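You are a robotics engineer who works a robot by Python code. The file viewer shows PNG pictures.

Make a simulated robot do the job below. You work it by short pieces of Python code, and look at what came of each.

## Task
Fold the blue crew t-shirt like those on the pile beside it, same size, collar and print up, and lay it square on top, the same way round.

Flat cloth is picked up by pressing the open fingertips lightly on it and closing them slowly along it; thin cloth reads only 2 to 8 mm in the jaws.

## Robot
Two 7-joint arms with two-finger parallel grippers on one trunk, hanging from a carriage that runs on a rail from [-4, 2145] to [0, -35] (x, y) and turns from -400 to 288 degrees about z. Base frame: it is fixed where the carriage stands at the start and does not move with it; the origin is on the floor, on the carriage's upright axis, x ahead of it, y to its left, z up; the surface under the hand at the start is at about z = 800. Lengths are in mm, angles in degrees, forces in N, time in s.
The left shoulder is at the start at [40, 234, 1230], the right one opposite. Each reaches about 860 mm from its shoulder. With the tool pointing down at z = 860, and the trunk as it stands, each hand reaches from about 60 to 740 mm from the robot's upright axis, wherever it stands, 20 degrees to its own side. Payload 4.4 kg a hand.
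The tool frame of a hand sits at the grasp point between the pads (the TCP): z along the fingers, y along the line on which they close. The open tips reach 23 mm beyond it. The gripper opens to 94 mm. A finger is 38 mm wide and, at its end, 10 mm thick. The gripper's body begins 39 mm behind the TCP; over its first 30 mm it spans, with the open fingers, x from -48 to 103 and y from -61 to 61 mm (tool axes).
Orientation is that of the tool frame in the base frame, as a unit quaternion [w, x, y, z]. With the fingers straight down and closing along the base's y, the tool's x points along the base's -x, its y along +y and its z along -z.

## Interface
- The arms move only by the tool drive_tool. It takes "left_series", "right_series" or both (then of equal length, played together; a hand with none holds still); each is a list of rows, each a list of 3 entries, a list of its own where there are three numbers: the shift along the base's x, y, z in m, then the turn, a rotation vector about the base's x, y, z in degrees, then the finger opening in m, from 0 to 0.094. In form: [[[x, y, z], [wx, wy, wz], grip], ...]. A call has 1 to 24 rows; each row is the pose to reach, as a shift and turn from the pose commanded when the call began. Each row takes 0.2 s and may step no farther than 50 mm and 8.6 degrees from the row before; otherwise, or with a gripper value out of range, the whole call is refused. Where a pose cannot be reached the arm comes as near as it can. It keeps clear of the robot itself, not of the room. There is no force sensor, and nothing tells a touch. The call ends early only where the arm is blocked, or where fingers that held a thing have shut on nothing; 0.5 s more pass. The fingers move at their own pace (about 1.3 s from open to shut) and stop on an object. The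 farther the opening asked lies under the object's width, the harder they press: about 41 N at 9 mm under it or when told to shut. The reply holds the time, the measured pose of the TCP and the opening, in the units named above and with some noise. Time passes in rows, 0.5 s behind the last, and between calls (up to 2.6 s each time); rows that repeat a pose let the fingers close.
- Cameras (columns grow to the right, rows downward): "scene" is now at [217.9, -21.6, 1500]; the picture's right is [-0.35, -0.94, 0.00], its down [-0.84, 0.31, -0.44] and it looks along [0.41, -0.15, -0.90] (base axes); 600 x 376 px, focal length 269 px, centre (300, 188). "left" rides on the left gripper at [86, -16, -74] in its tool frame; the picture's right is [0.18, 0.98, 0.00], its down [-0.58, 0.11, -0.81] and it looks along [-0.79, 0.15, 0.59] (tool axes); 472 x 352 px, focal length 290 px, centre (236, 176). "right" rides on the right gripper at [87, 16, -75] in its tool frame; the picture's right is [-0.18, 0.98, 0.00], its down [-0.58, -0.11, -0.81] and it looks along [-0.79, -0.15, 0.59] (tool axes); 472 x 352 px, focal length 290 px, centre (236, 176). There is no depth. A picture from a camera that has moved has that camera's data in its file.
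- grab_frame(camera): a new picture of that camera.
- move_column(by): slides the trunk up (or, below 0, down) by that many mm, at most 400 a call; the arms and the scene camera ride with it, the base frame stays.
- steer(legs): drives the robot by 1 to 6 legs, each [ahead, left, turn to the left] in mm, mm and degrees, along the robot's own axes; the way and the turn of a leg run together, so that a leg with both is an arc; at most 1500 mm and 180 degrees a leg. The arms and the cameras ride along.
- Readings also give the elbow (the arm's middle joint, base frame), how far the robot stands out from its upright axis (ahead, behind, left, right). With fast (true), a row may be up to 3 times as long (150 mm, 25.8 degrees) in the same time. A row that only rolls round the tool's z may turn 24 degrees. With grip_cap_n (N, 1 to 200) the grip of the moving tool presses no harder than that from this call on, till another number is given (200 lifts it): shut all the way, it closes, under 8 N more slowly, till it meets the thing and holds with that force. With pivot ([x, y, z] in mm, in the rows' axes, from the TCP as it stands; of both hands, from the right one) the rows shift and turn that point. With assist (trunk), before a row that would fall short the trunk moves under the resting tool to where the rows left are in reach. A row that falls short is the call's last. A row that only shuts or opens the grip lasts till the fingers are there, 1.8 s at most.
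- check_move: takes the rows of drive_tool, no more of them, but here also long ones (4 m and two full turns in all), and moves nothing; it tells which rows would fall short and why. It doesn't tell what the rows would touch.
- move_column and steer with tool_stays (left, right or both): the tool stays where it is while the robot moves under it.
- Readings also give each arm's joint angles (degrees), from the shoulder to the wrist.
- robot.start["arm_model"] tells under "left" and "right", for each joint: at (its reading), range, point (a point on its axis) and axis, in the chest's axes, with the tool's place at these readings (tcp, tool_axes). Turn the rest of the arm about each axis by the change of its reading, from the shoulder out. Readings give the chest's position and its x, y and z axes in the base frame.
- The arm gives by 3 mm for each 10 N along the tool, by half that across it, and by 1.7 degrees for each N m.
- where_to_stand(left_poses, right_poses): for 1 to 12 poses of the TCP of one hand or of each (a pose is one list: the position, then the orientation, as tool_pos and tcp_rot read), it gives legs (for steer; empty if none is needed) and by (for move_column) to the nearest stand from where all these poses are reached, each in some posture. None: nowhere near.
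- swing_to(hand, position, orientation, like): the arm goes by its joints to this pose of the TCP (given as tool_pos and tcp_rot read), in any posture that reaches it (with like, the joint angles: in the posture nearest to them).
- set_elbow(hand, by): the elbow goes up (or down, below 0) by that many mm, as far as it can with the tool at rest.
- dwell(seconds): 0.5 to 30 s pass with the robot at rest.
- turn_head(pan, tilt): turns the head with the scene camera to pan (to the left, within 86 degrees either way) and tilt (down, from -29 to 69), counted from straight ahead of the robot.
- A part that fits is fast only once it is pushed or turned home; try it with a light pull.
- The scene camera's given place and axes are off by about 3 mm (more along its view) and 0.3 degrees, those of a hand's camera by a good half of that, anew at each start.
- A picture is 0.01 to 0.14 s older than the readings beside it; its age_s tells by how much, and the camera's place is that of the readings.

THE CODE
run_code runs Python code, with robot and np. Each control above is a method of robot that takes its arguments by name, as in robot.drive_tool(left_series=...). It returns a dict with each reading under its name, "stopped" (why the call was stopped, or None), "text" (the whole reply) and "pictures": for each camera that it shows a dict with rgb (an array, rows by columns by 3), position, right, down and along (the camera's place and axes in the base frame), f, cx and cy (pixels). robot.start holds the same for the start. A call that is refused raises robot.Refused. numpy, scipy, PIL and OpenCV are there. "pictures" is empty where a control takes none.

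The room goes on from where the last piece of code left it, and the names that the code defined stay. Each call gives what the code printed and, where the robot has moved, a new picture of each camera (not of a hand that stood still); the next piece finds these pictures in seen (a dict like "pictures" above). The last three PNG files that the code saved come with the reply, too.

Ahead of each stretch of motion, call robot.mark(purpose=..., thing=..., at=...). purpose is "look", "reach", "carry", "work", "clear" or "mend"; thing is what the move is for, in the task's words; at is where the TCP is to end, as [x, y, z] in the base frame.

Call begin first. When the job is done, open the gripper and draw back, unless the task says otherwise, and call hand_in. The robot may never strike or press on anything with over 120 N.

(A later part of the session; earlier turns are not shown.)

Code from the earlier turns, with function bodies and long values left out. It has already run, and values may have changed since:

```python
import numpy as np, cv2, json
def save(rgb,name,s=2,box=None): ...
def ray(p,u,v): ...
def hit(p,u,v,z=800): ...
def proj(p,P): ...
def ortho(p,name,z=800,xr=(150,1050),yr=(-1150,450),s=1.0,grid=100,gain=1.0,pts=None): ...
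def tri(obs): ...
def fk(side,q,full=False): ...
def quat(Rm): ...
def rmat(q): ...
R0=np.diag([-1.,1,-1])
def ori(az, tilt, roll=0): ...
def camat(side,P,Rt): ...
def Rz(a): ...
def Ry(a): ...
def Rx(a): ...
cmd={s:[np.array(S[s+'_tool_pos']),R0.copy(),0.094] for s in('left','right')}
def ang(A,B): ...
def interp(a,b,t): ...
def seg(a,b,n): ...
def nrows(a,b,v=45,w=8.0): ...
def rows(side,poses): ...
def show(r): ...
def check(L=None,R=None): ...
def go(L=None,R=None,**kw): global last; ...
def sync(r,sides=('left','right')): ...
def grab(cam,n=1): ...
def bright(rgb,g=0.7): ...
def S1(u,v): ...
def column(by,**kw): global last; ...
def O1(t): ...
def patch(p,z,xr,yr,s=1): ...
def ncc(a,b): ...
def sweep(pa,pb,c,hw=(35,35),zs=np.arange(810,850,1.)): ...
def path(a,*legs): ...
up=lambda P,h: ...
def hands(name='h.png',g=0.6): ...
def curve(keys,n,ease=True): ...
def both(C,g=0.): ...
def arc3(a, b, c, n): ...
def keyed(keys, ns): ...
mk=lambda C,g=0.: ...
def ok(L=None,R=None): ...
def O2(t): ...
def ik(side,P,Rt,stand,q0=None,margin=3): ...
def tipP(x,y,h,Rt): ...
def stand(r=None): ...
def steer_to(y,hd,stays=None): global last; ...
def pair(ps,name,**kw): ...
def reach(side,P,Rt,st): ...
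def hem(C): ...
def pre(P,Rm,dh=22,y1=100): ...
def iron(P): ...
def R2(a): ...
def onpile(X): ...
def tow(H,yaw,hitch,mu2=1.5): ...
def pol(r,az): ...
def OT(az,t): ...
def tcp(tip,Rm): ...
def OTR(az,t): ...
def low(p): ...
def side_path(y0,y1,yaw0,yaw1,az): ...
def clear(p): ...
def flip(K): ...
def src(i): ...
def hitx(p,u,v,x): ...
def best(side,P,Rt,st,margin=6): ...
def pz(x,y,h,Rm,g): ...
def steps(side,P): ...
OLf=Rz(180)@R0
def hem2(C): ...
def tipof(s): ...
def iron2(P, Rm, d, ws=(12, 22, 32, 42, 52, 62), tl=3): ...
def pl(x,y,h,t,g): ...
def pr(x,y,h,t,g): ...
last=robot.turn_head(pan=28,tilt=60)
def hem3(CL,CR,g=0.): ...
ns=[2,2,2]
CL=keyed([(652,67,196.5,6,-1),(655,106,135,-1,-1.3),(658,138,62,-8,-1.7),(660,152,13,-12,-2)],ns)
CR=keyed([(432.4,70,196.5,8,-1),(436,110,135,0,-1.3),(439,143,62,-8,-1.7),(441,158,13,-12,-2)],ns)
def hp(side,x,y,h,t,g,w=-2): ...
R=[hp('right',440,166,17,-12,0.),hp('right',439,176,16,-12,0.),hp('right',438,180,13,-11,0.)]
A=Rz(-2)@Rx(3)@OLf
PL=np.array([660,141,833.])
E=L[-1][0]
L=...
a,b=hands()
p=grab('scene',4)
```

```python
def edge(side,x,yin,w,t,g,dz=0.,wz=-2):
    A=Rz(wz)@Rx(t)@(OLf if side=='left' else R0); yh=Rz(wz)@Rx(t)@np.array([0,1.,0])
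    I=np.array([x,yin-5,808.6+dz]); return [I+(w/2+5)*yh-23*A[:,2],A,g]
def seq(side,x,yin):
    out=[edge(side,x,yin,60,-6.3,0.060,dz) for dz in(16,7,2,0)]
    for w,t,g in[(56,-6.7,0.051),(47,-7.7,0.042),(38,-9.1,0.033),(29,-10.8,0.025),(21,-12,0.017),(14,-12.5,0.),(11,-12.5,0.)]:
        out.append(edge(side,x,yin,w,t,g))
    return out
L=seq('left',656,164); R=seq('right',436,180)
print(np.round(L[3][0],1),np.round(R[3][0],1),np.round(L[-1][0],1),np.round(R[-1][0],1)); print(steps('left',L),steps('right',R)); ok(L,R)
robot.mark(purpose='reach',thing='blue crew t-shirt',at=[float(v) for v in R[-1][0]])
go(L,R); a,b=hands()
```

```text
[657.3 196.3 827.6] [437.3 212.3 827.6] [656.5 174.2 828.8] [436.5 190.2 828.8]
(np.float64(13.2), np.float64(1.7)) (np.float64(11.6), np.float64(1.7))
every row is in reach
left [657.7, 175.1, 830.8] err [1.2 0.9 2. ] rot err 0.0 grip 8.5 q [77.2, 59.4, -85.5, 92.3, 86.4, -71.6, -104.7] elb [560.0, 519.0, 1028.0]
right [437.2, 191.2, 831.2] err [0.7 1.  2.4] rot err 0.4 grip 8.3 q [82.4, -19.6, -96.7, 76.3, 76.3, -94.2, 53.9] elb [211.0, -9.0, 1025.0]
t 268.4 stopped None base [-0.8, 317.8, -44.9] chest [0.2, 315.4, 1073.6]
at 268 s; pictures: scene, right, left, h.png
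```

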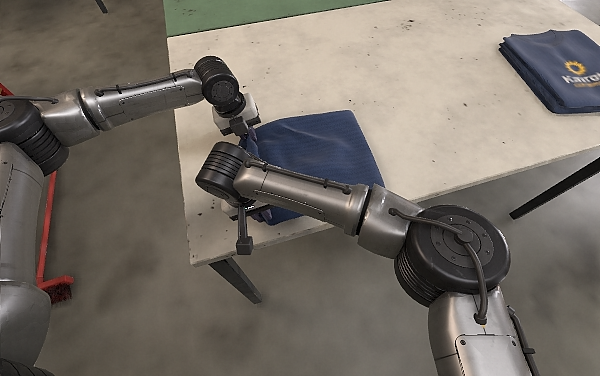

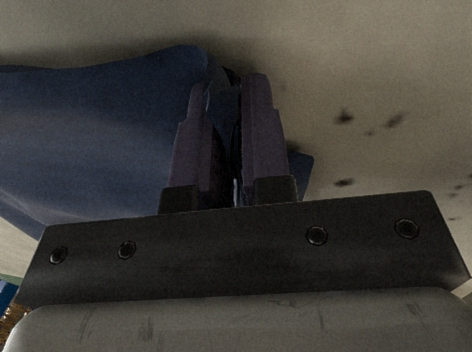

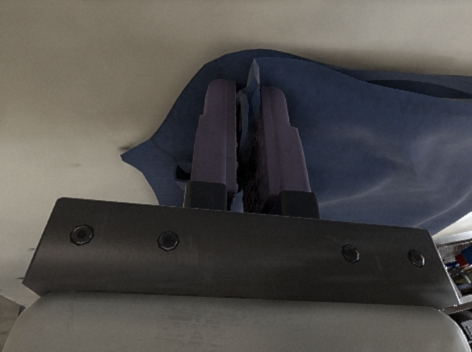

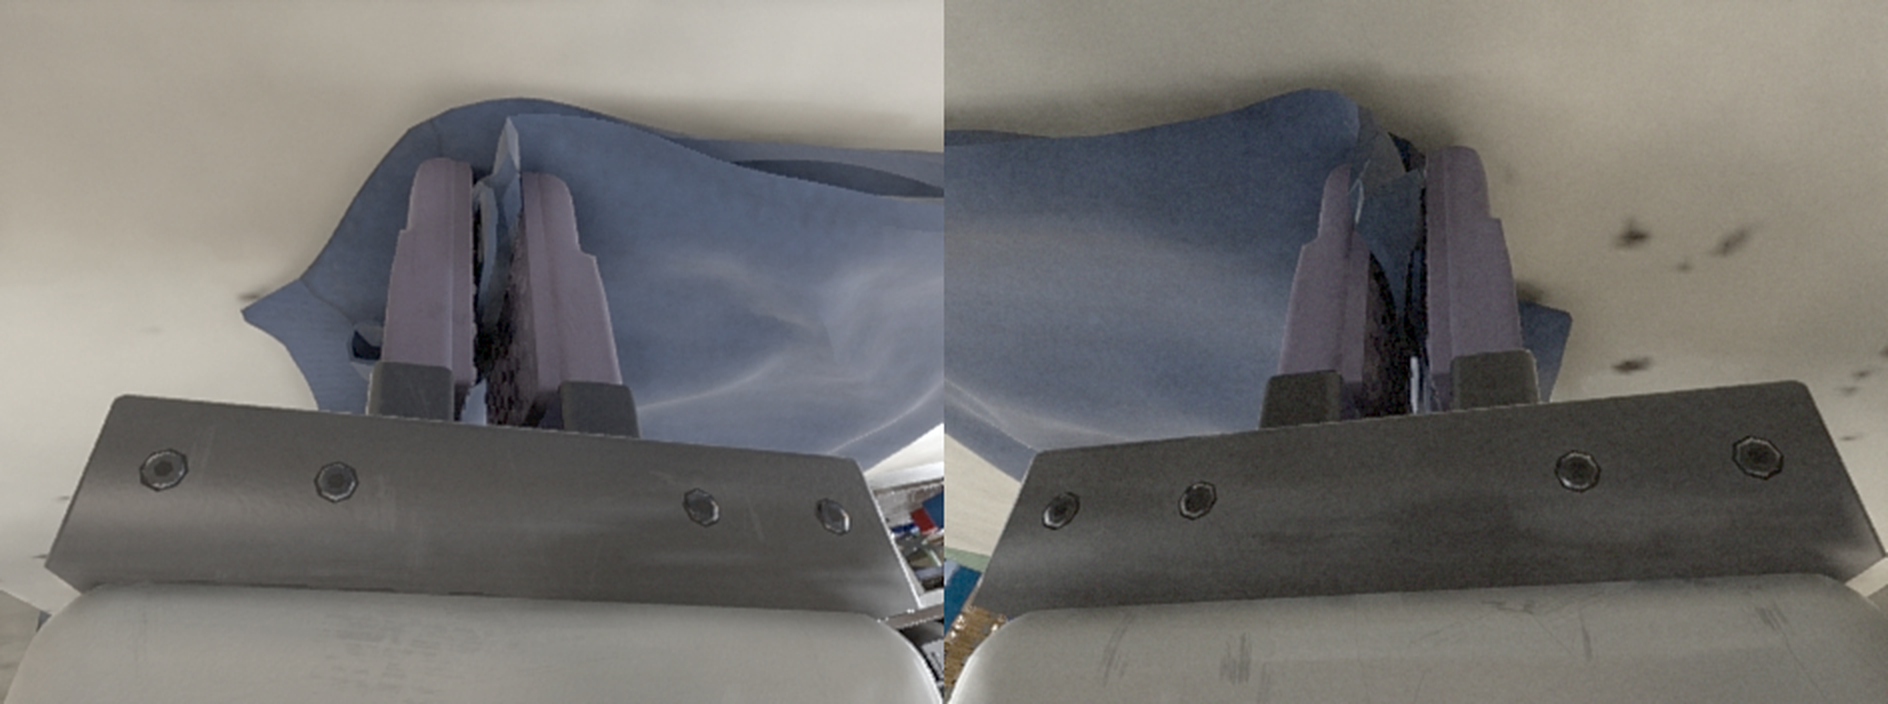

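```python
def edge2(side,x,yin,w,zi,zo,g,wz=-2):
    t=-np.degrees(np.arcsin((zi-zo)/(w+10))); return edge(side,x,yin,w,t,g,zi-808.6,wz)
L=[edge2('left',656,165,w,zi,zo,g) for w,zi,zo,g in[(12,811,807,0.022),(24,811,807.5,0.036),(38,811,807.5,0.05),(52,811,807,0.058),(58,810.5,803,0.058),(58,810,799.5,0.058),
   (54,810,799.5,0.049),(45,810,799.5,0.040),(36,810,799.7,0.031),(28,809.7,800,0.023),(20,809.3,800.2,0.016),(14,809,800.5,0.),(11,809,801,0.)]]
print(steps('left',L)); ok(L)
robot.mark(purpose='mend',thing='blue crew t-shirt',at=[float(v) for v in L[-1][0]])
go(L); a,b=hands()
```

```text
(np.float64(6.8), np.float64(4.6))
every row is in reach
left [657.2, 178.0, 829.8] err [ 0.6 -0.5  3.5] rot err 0.3 grip 8.0 q [73.1, 63.4, -82.2, 95.1, 88.5, -61.6, -107.4] elb [553.0, 547.0, 1021.0]
right [437.3, 190.5, 831.3] err [0.8 0.3 2.5] rot err 0.4 grip 8.3 q [82.4, -19.6, -96.7, 76.3, 76.3, -94.2, 53.9] elb [211.0, -9.0, 1025.0]
t 271.6 stopped None base [-0.8, 317.8, -44.9] chest [0.3, 315.1, 1073.7]
at 272 s; pictures: scene, left, h.png
```

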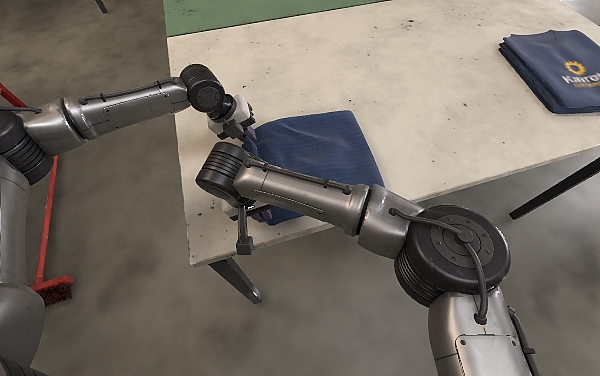

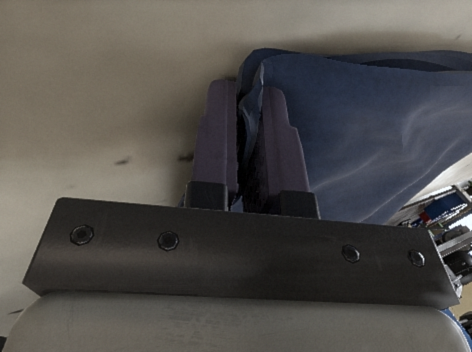

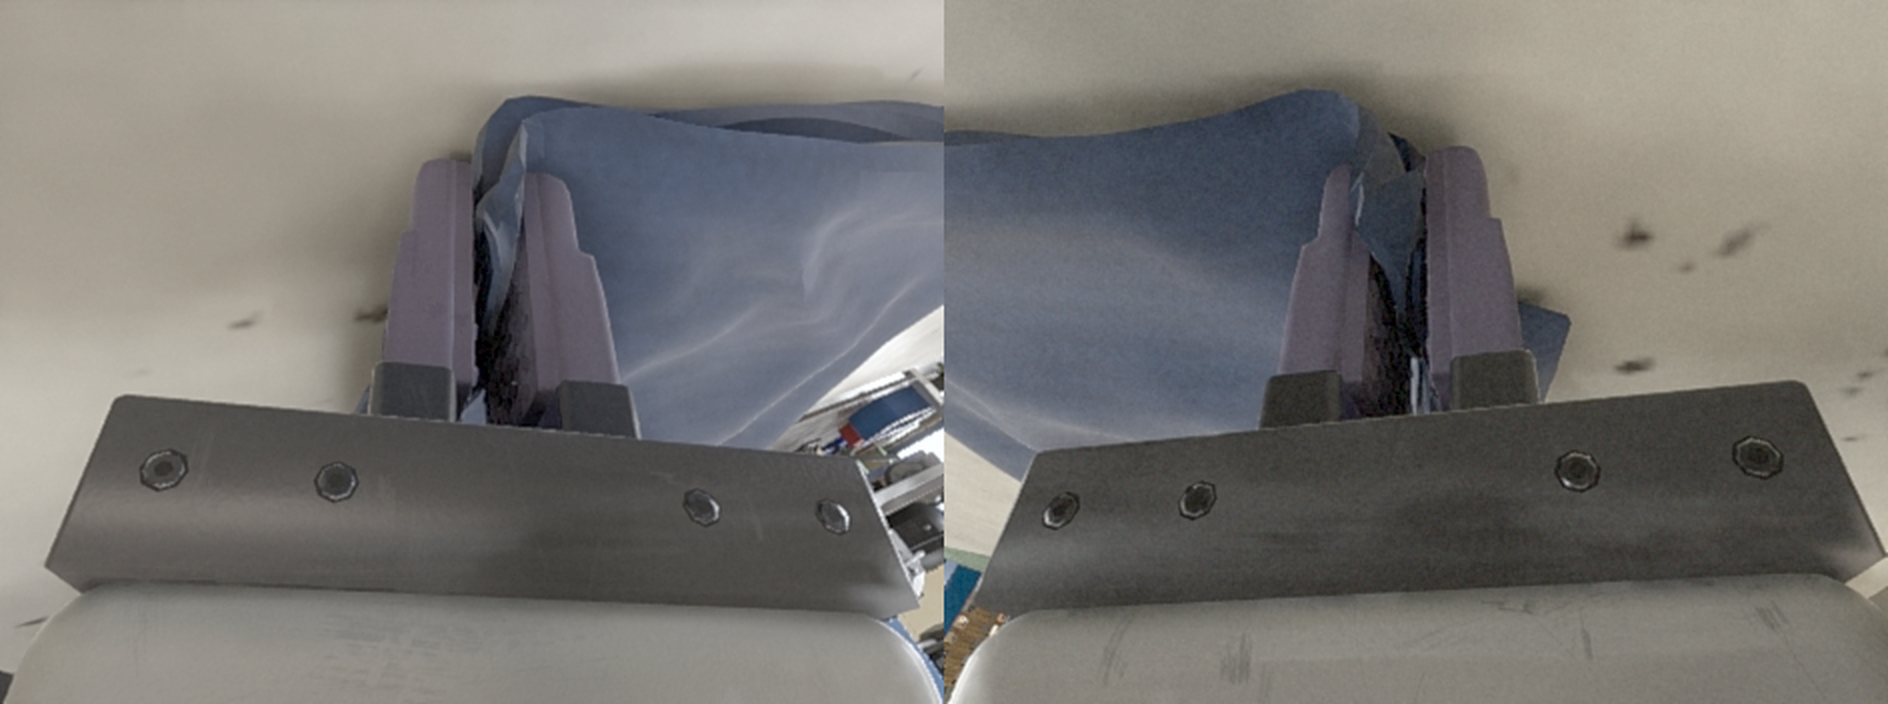

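```python
tl,tr=tipof('left'),tipof('right'); print(tl,tr)
ns=[2,2]
CL=keyed([(656.5,tl[1],4,-22,-2),(656.5,168,42,-19,-2),(656,150,112,-14,-2)],ns)
CR=keyed([(436.5,tr[1],5,-12.5,-2),(436.5,181,42,-13,-2),(436,161,112,-14,-2)],ns)
L,R=hem3(CL,CR); print(steps('left',L),steps('right',R)); ok(L,R)
robot.mark(purpose='work',thing='blue crew t-shirt',at=[640,50,838])
go(L,R); a,b=hands(); p=grab('scene',4); save(bright(p['rgb'],0.55),'s.png',6,box=(170,50,430,260))
```

```text
[656.33881283 169.70232992 805.        ] [436.35775851 185.24486338 806.32738405]
(np.float64(41.9), np.float64(2.8)) (np.float64(41.6), np.float64(0.6))
every row is in reach
left [656.6, 153.7, 936.3] err [ 0.4 -1.9 -0. ] rot err 0.3 grip 6.6 q [86.1, 57.8, -81.4, 92.0, 91.4, -81.5, -103.0] elb [565.0, 506.0, 1064.0]
right [436.4, 164.7, 936.8] err [ 0.2 -1.9  0.5] rot err 0.3 grip 8.0 q [94.4, -16.8, -91.2, 78.6, 86.2, -99.5, 51.9] elb [207.0, -27.0, 1100.0]
t 273.7 stopped None base [-0.8, 317.8, -44.9] chest [-0.5, 315.0, 1074.5]
at 274 s; pictures: scene, right, left, h.png, s.png
```

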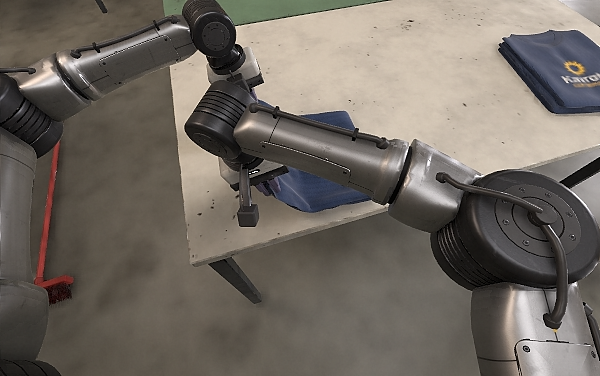

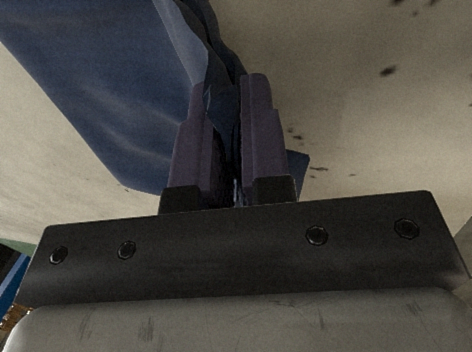

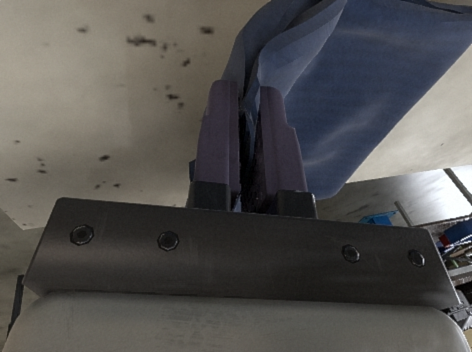

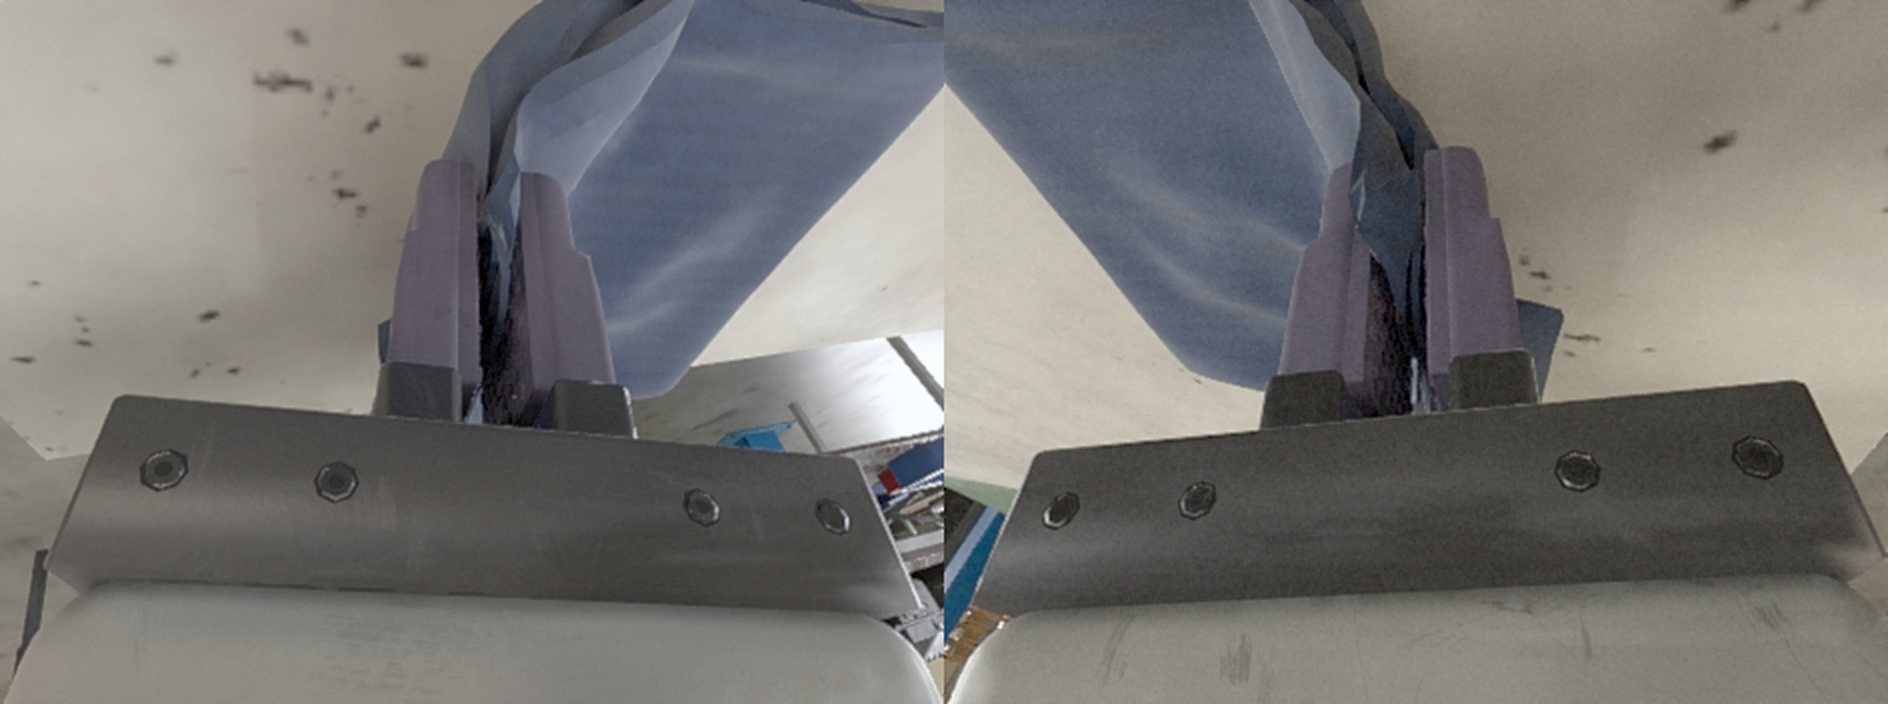

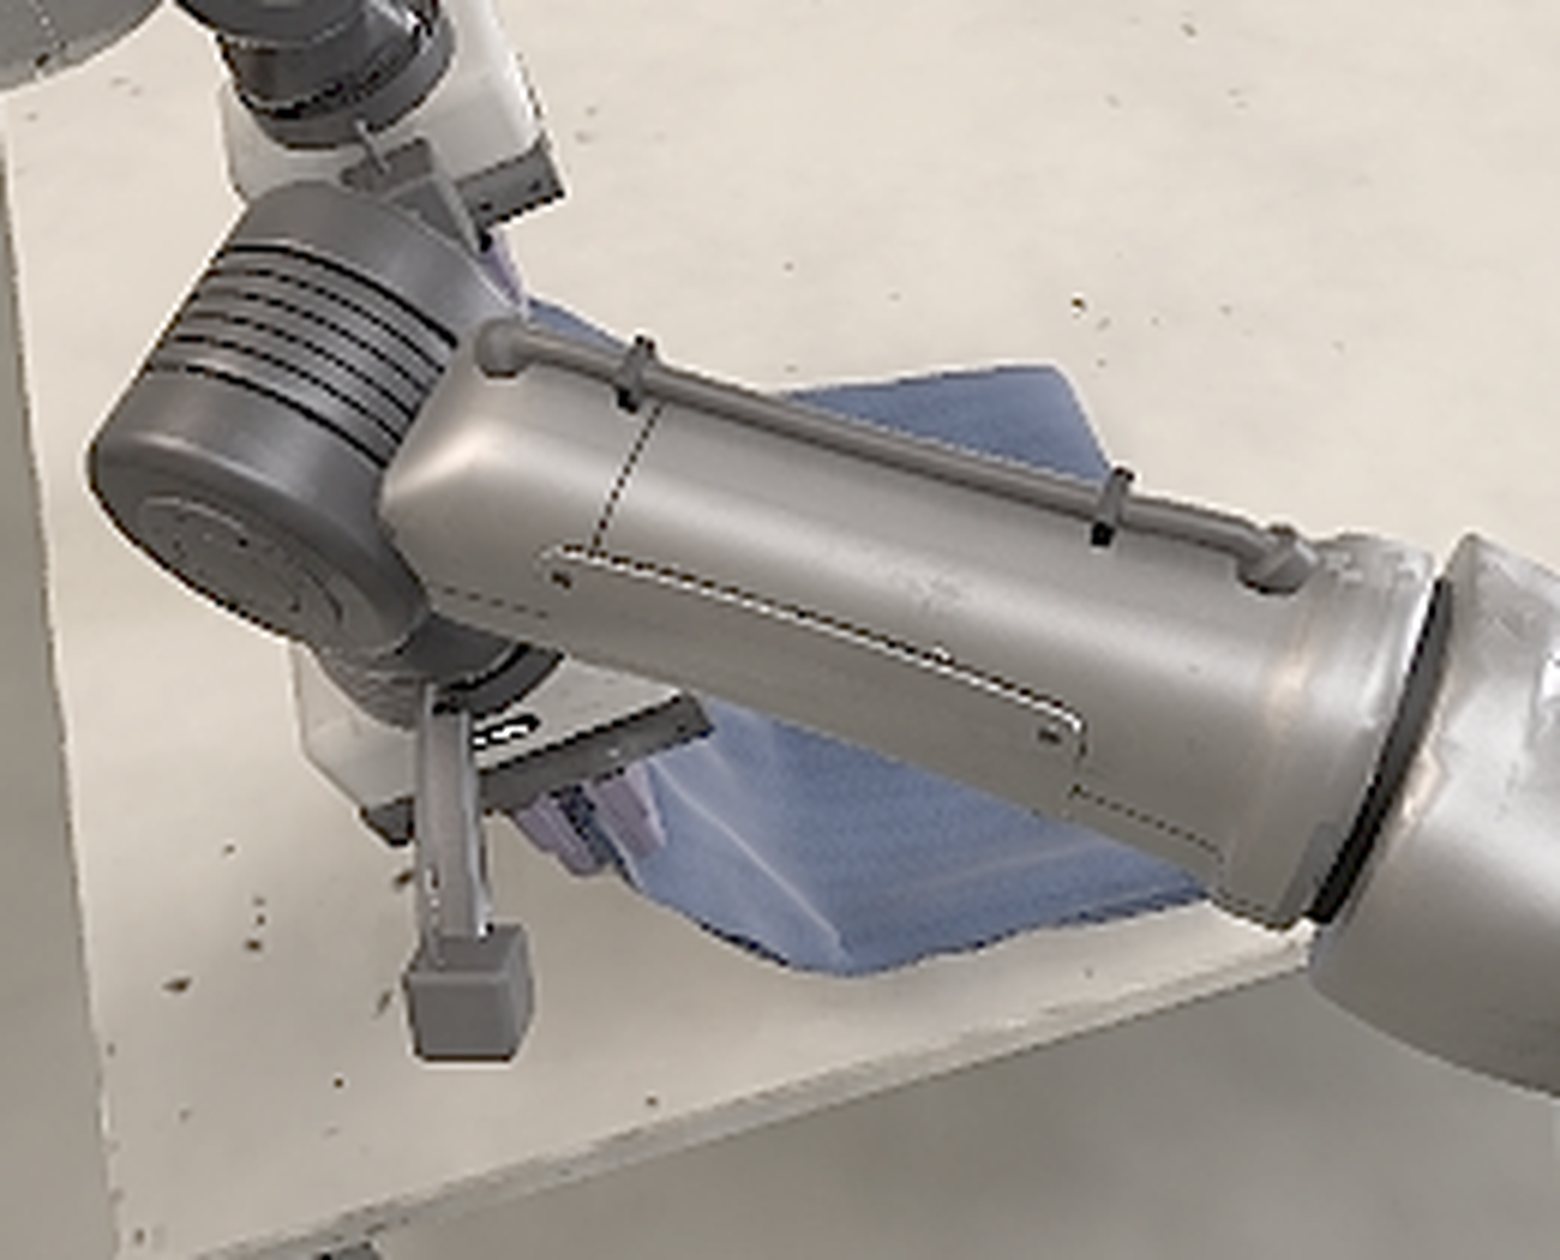

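```python
ns=[2,2]
CL=keyed([(656,150,112,-14,-2),(652,102,180,-14,-2),(646,35,226,-14,-1)],ns)
CR=keyed([(436,161,112,-14,-2),(432,111,180,-14,-2),(426,40,226,-14,-1)],ns)
L,R=hem3(CL,CR); print(steps('left',L),steps('right',R)); ok(L,R)
go(L,R)
column(118); sync(last)
def duo(cx,cy,h,psi,t,half=110.3,g=0.):
    # psi: direction the collar will point in once laid (print faces the other way)
    A=OT(psi,t); B=OTR(psi,t); n=Rz(psi)@np.array([0,1.,0]); c=np.array([cx,cy,800.+h])
    return [tcp(c+half*n,A),A,g],[tcp(c-half*n,B),B,g]
def duos(K,**kw):
    P=[duo(*k,**kw) for k in K]; return [q[0] for q in P],[q[1] for q in P]
print(tipof('left'),tipof('right'),ang(duo(536,37,346,-91,14)[0][1],cmd['left'][1]),ang(duo(536,37,346,-91,14)[1][1],cmd['right'][1]))
K=keyed([(536,37,346,-91,14),(490,5,348,-68,16),(440,-20,348,-45,18)],[4,4])
L,R=duos(K); print(steps('left',L),steps('right',R)); check(L,R)
a,b=hands(); p=grab('scene',3); save(bright(p['rgb'],0.55),'s.png',3)
```

```text
(np.float64(43.0), np.float64(0.7)) (np.float64(43.6), np.float64(0.7))
every row is in reach
left [646.5, 38.4, 1050.9] err [ 0.4 -2.2  0.6] rot err 0.2 grip 6.6 q [96.9, 38.0, -79.1, 71.8, 93.5, -92.4, -101.3] elb [559.0, 379.0, 1118.0]
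right [426.7, 44.3, 1050.7] err [ 0.6 -1.3  0.4] rot err 0.3 grip 8.0 q [108.0, -3.6, -90.8, 78.5, 96.8, -100.5, 37.0] elb [151.0, -90.0, 1188.0]
t 275.6 stopped None base [-0.8, 317.8, -44.9] chest [-0.6, 315.4, 1074.2]
left [646.2, 38.0, 1167.6] err [ 0.1 -2.6 -0.7] rot err 0.2 grip 6.6 q [97.2, 38.0, -79.8, 71.8, 93.9, -92.0, -101.3] elb [559.0, 379.0, 1237.0]
right [426.0, 44.3, 1167.5] err [-0.1 -1.3 -0.8] rot err 0.3 grip 8.0 q [107.9, -3.6, -90.7, 78.6, 96.8, -100.5, 37.1] elb [151.0, -90.0, 1306.0]
t 277.6 stopped None base [-0.8, 317.8, -44.9] chest [-0.8, 315.2, 1191.4]
[ 646.05247615   32.42853425 1145.28549785] [ 425.8177062    38.68424604 1145.19685949] 0.18905491993782575 0.2712278241966233
(np.float64(21.1), np.float64(5.9)) (np.float64(22.6), np.float64(5.8))
every row is in reach
at 279 s; pictures: scene, right, left, h.png, s.png
```

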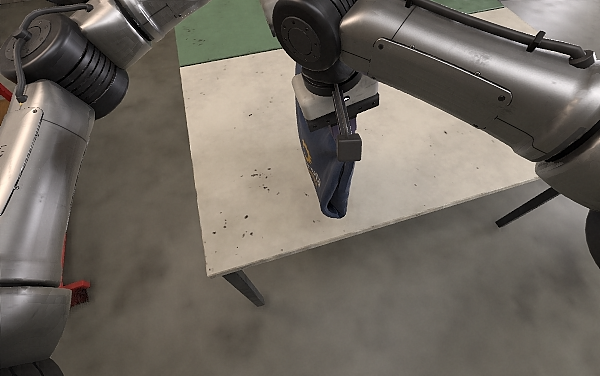

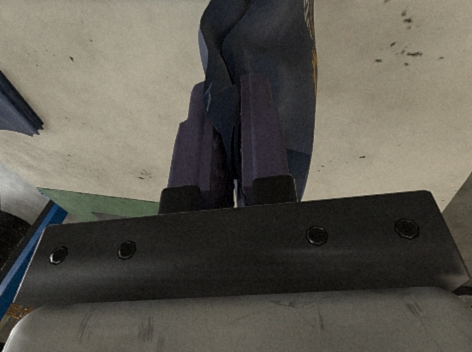

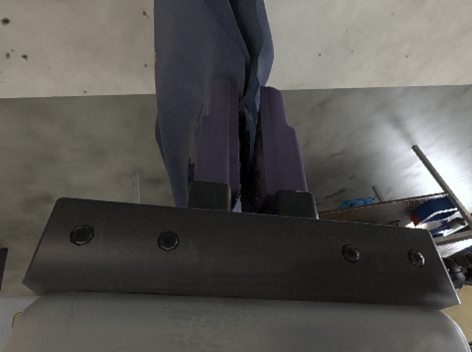

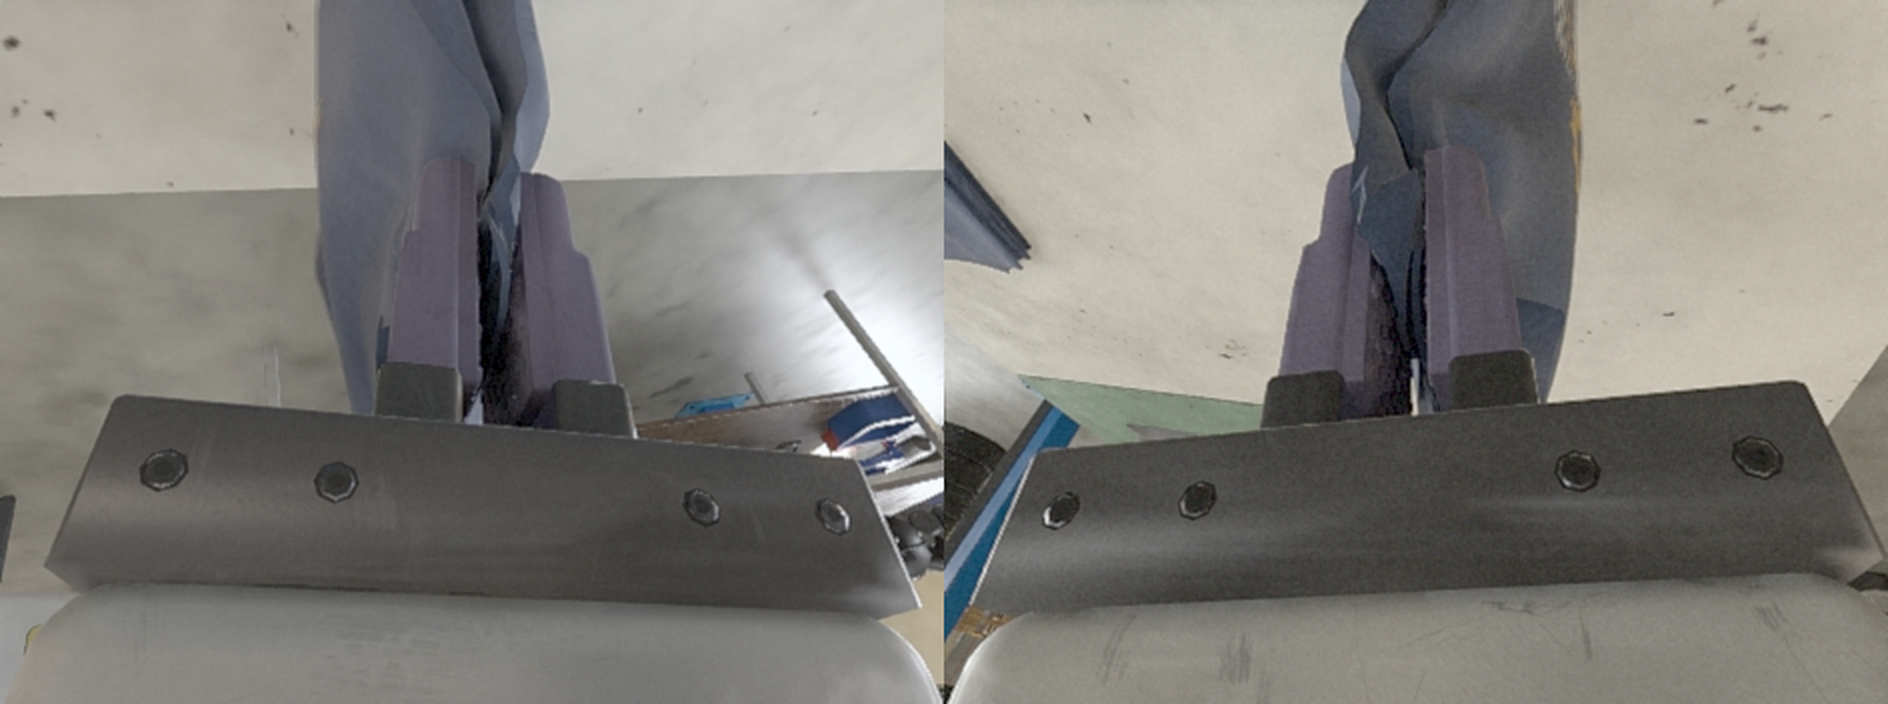

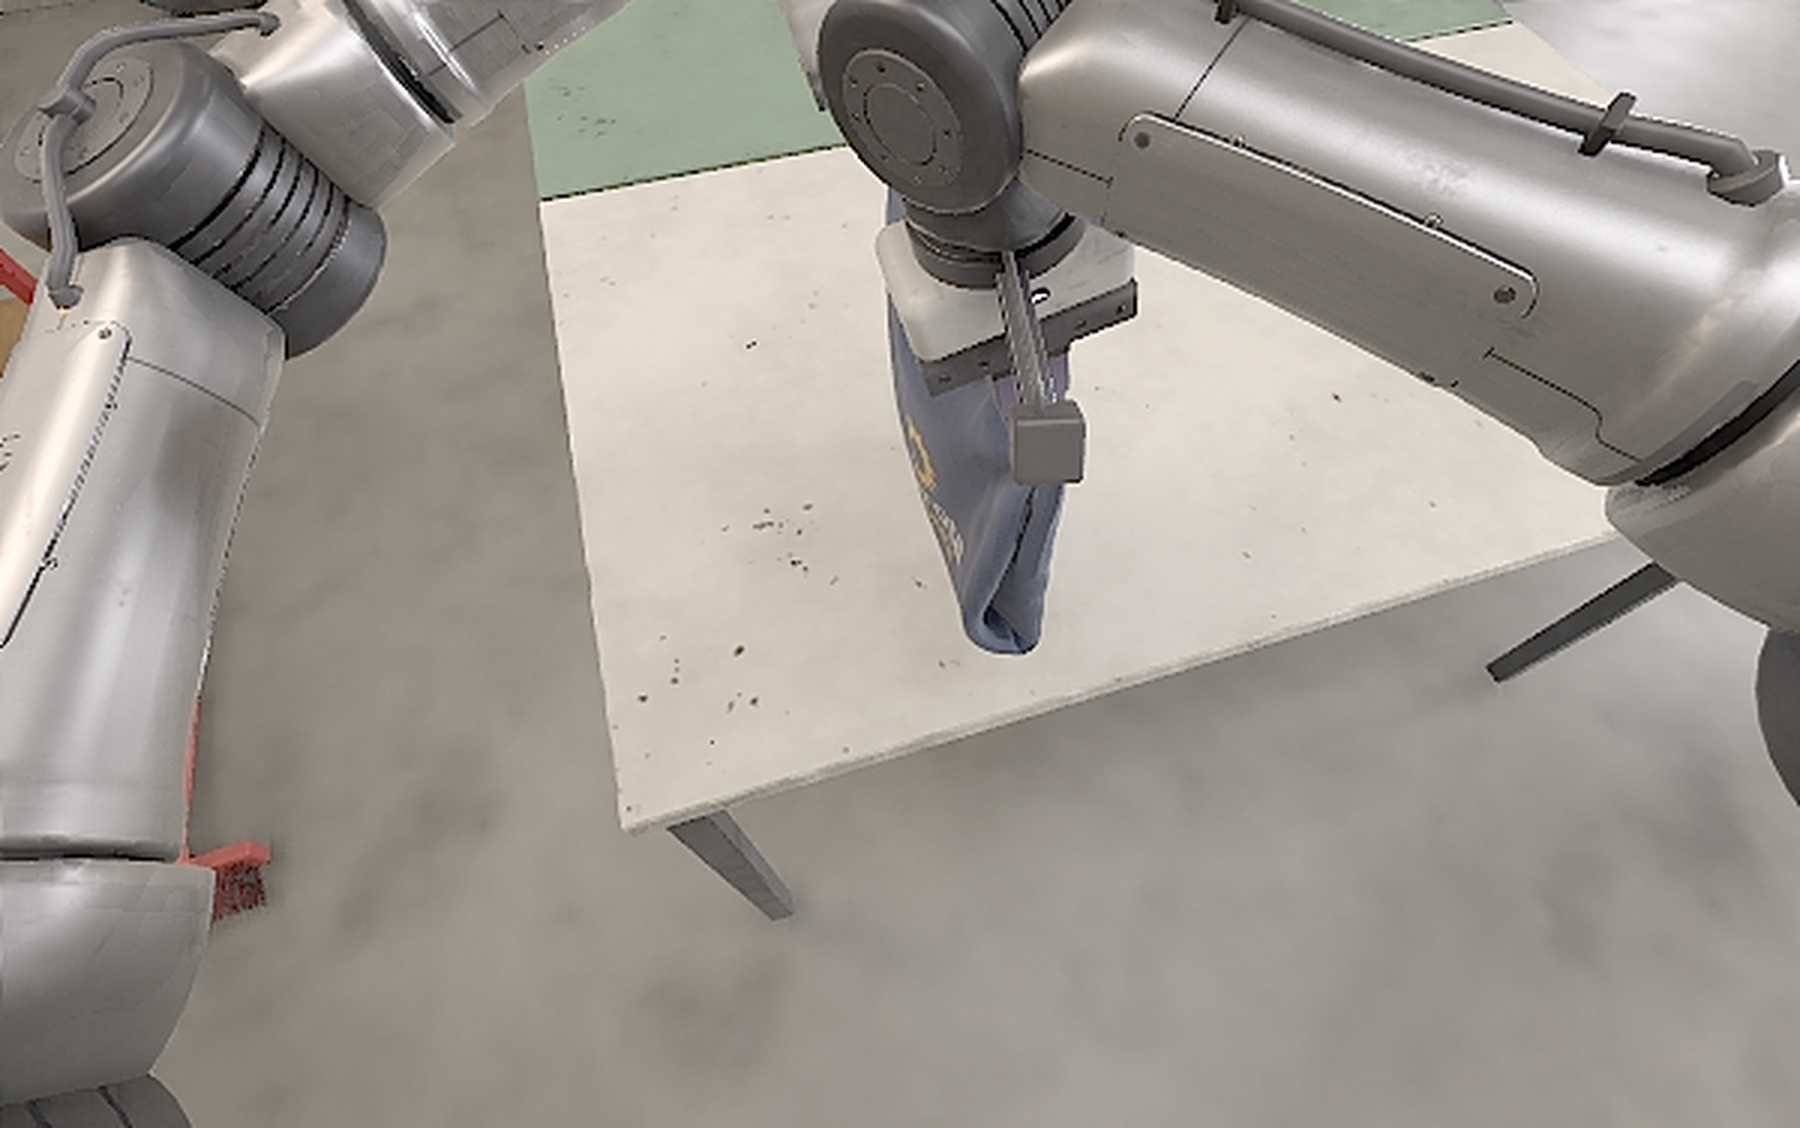

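```python
go(L,R)
steer_to(200,0)
last=robot.turn_head(pan=-8,tilt=62)
c=(tipof('left')+tipof('right'))/2; d=tipof('left')-tipof('right'); psi=np.degrees(np.arctan2(d[1],d[0]))-90; print(c,psi)
p=grab('scene',3); save(bright(p['rgb'],0.55),'s.png',3)
K=keyed([(c[0],c[1],c[2]-800,psi,18),(440,185,345,0,11),(350,168,322,0,3),(330,165,262,0,0)],[3,3,3])
L,R=duos(K); print(steps('left',L),steps('right',R)); check(L,R);
```

```text
left [513.0, 63.7, 1170.2] err [0.  0.7 0.3] rot err 0.1 grip 6.6 q [100.5, 41.9, -82.1, 105.9, 85.5, -94.3, -26.5] elb [562.0, 406.0, 1250.0]
right [356.4, -92.0, 1170.5] err [-0.6  1.   0.6] rot err 0.3 grip 7.8 q [105.3, 21.8, -88.5, 97.5, 87.8, -90.6, -14.2] elb [30.0, -202.0, 1288.0]
t 281.6 stopped None base [-0.8, 317.8, -44.9] chest [-0.7, 315.2, 1191.7]
left [541.5, 381.7, 1170.5] err [-0.8  0.6  0.6] rot err 0.2 grip 6.6 q [100.5, 42.0, -82.1, 106.0, 85.5, -94.3, -26.4] elb [335.0, 660.0, 1250.0]
right [539.9, 161.0, 1171.0] err [-1.   0.5  1.1] rot err 0.2 grip 7.8 q [105.4, 21.7, -88.5, 97.4, 87.8, -90.6, -14.2] elb [384.0, -146.0, 1288.0]
t 284.1 stopped None base [2.5, 197.1, -0.0] chest [-0.4, 199.7, 1191.7]
stand [-4.0000e-01  1.9970e+02 -3.0000e-01  1.1917e+03]
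[ 547.76883604  271.3618907  1148.86323041] -0.4154282053237921
(np.float64(53.6), np.float64(3.0)) (np.float64(53.0), np.float64(3.0))
every row is in reach
at 286 s; pictures: scene, right, left, s.png
```

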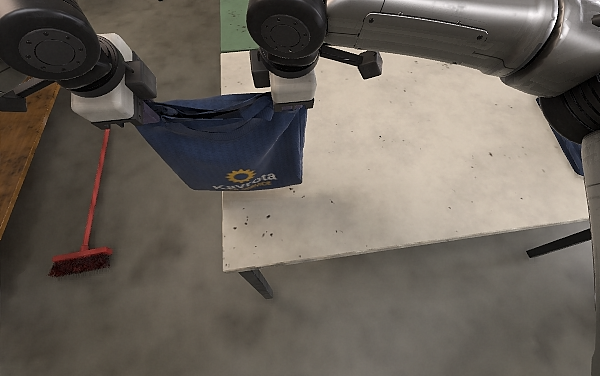

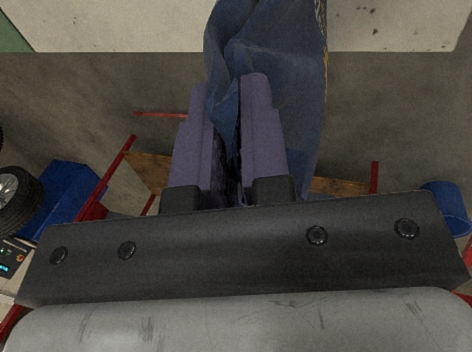

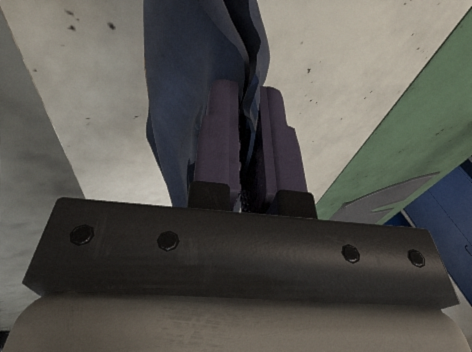

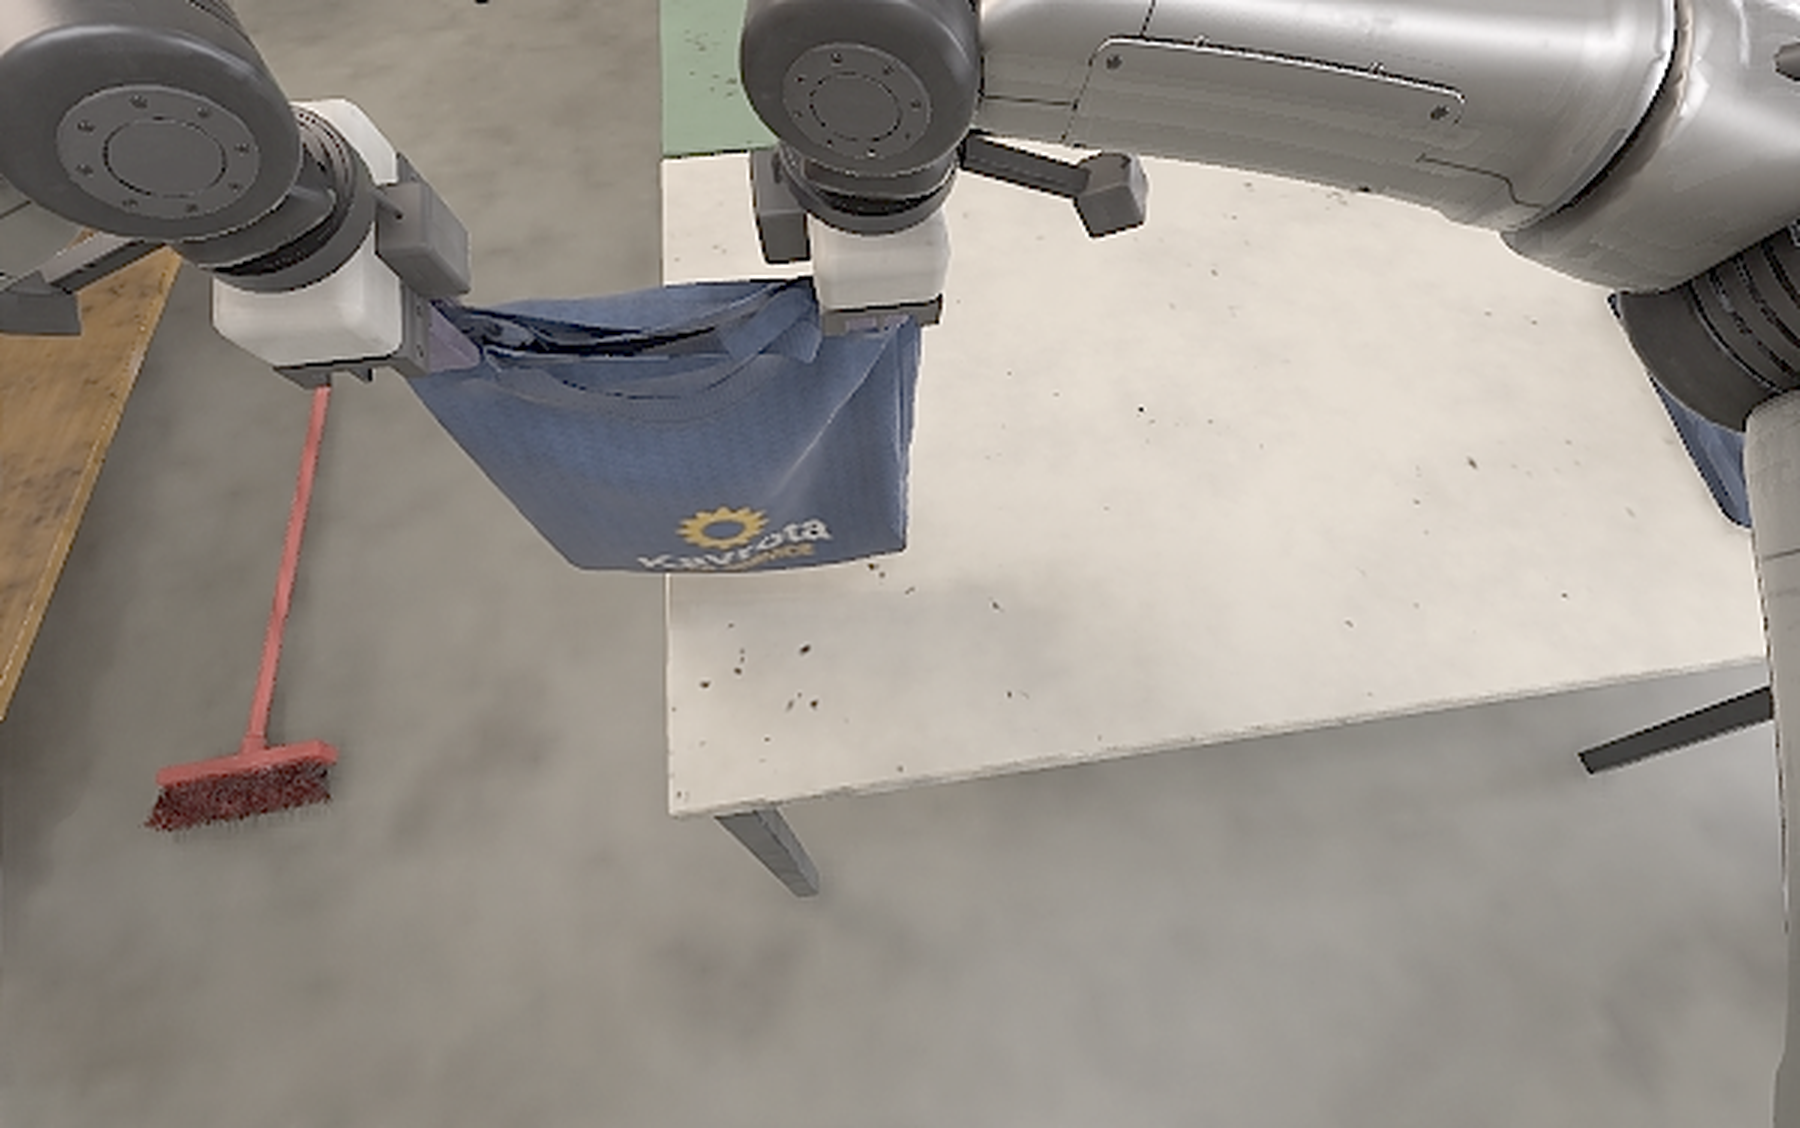

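```python
def hity(p,u,v,y):
    d=ray(p,u,v); o=np.array(p['position']); return o+d*(y-o[1])/d[1]
print(np.round(p['position']))
for nm,uv in[('BL',(578,568)),('BR',(905,548)),('gear',(722,528)),('K',(650,562)),('a',(820,527))]:
    print(nm,[np.round(hit(p,uv[0]/3,uv[1]/3,z)) for z in(845,880,920,990)])
```

```text
[ 223.  190. 1464.]
BL [array([584., 420., 845.]), array([564., 407., 880.]), array([541., 392., 920.]), array([500., 366., 990.])]
BR [array([564., 136., 845.]), array([544., 139., 880.]), array([522., 143., 920.]), array([484., 149., 990.])]
gear [array([607., 294., 845.]), array([585., 288., 880.]), array([561., 282., 920.]), array([517., 270., 990.])]
K [array([582., 358., 845.]), array([561., 348., 880.]), array([538., 337., 920.]), array([498., 318., 990.])]
a [array([596., 208., 845.]), array([575., 207., 880.]), array([550., 206., 920.]), array([508., 204., 990.])]
at 286 s; pictures: none, as the robot has not moved
```

```python
K=keyed([(c[0],c[1],c[2]-800,psi,18),(430,190,348,0,9),(335,168,328,0,0),(318,165,252,0,-3)],[4,3,3])
L,R=duos(K); print(steps('left',L),steps('right',R)); ok(L,R)
go(L,R)
a,b=hands(); p=grab('scene',3); save(bright(p['rgb'],0.55),'s.png',3)
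```

```text
(np.float64(38.5), np.float64(3.4)) (np.float64(38.0), np.float64(3.4))
every row is in reach
left [318.3, 275.9, 1075.5] err [-0.9  0.6  0.5] rot err 0.2 grip 6.6 q [94.1, 31.1, -84.9, 134.9, 100.3, -91.8, 14.5] elb [377.0, 599.0, 1218.0]
right [318.7, 54.5, 1074.4] err [-0.5 -0.2 -0.6] rot err 0.3 grip 7.7 q [97.7, 43.6, -88.8, 139.2, 101.6, -90.0, 5.3] elb [327.0, -272.0, 1231.0]
t 292.2 stopped None base [2.5, 197.0, -0.0] chest [-0.6, 199.7, 1191.4]
at 293 s; pictures: scene, right, left, h.png, s.png
```

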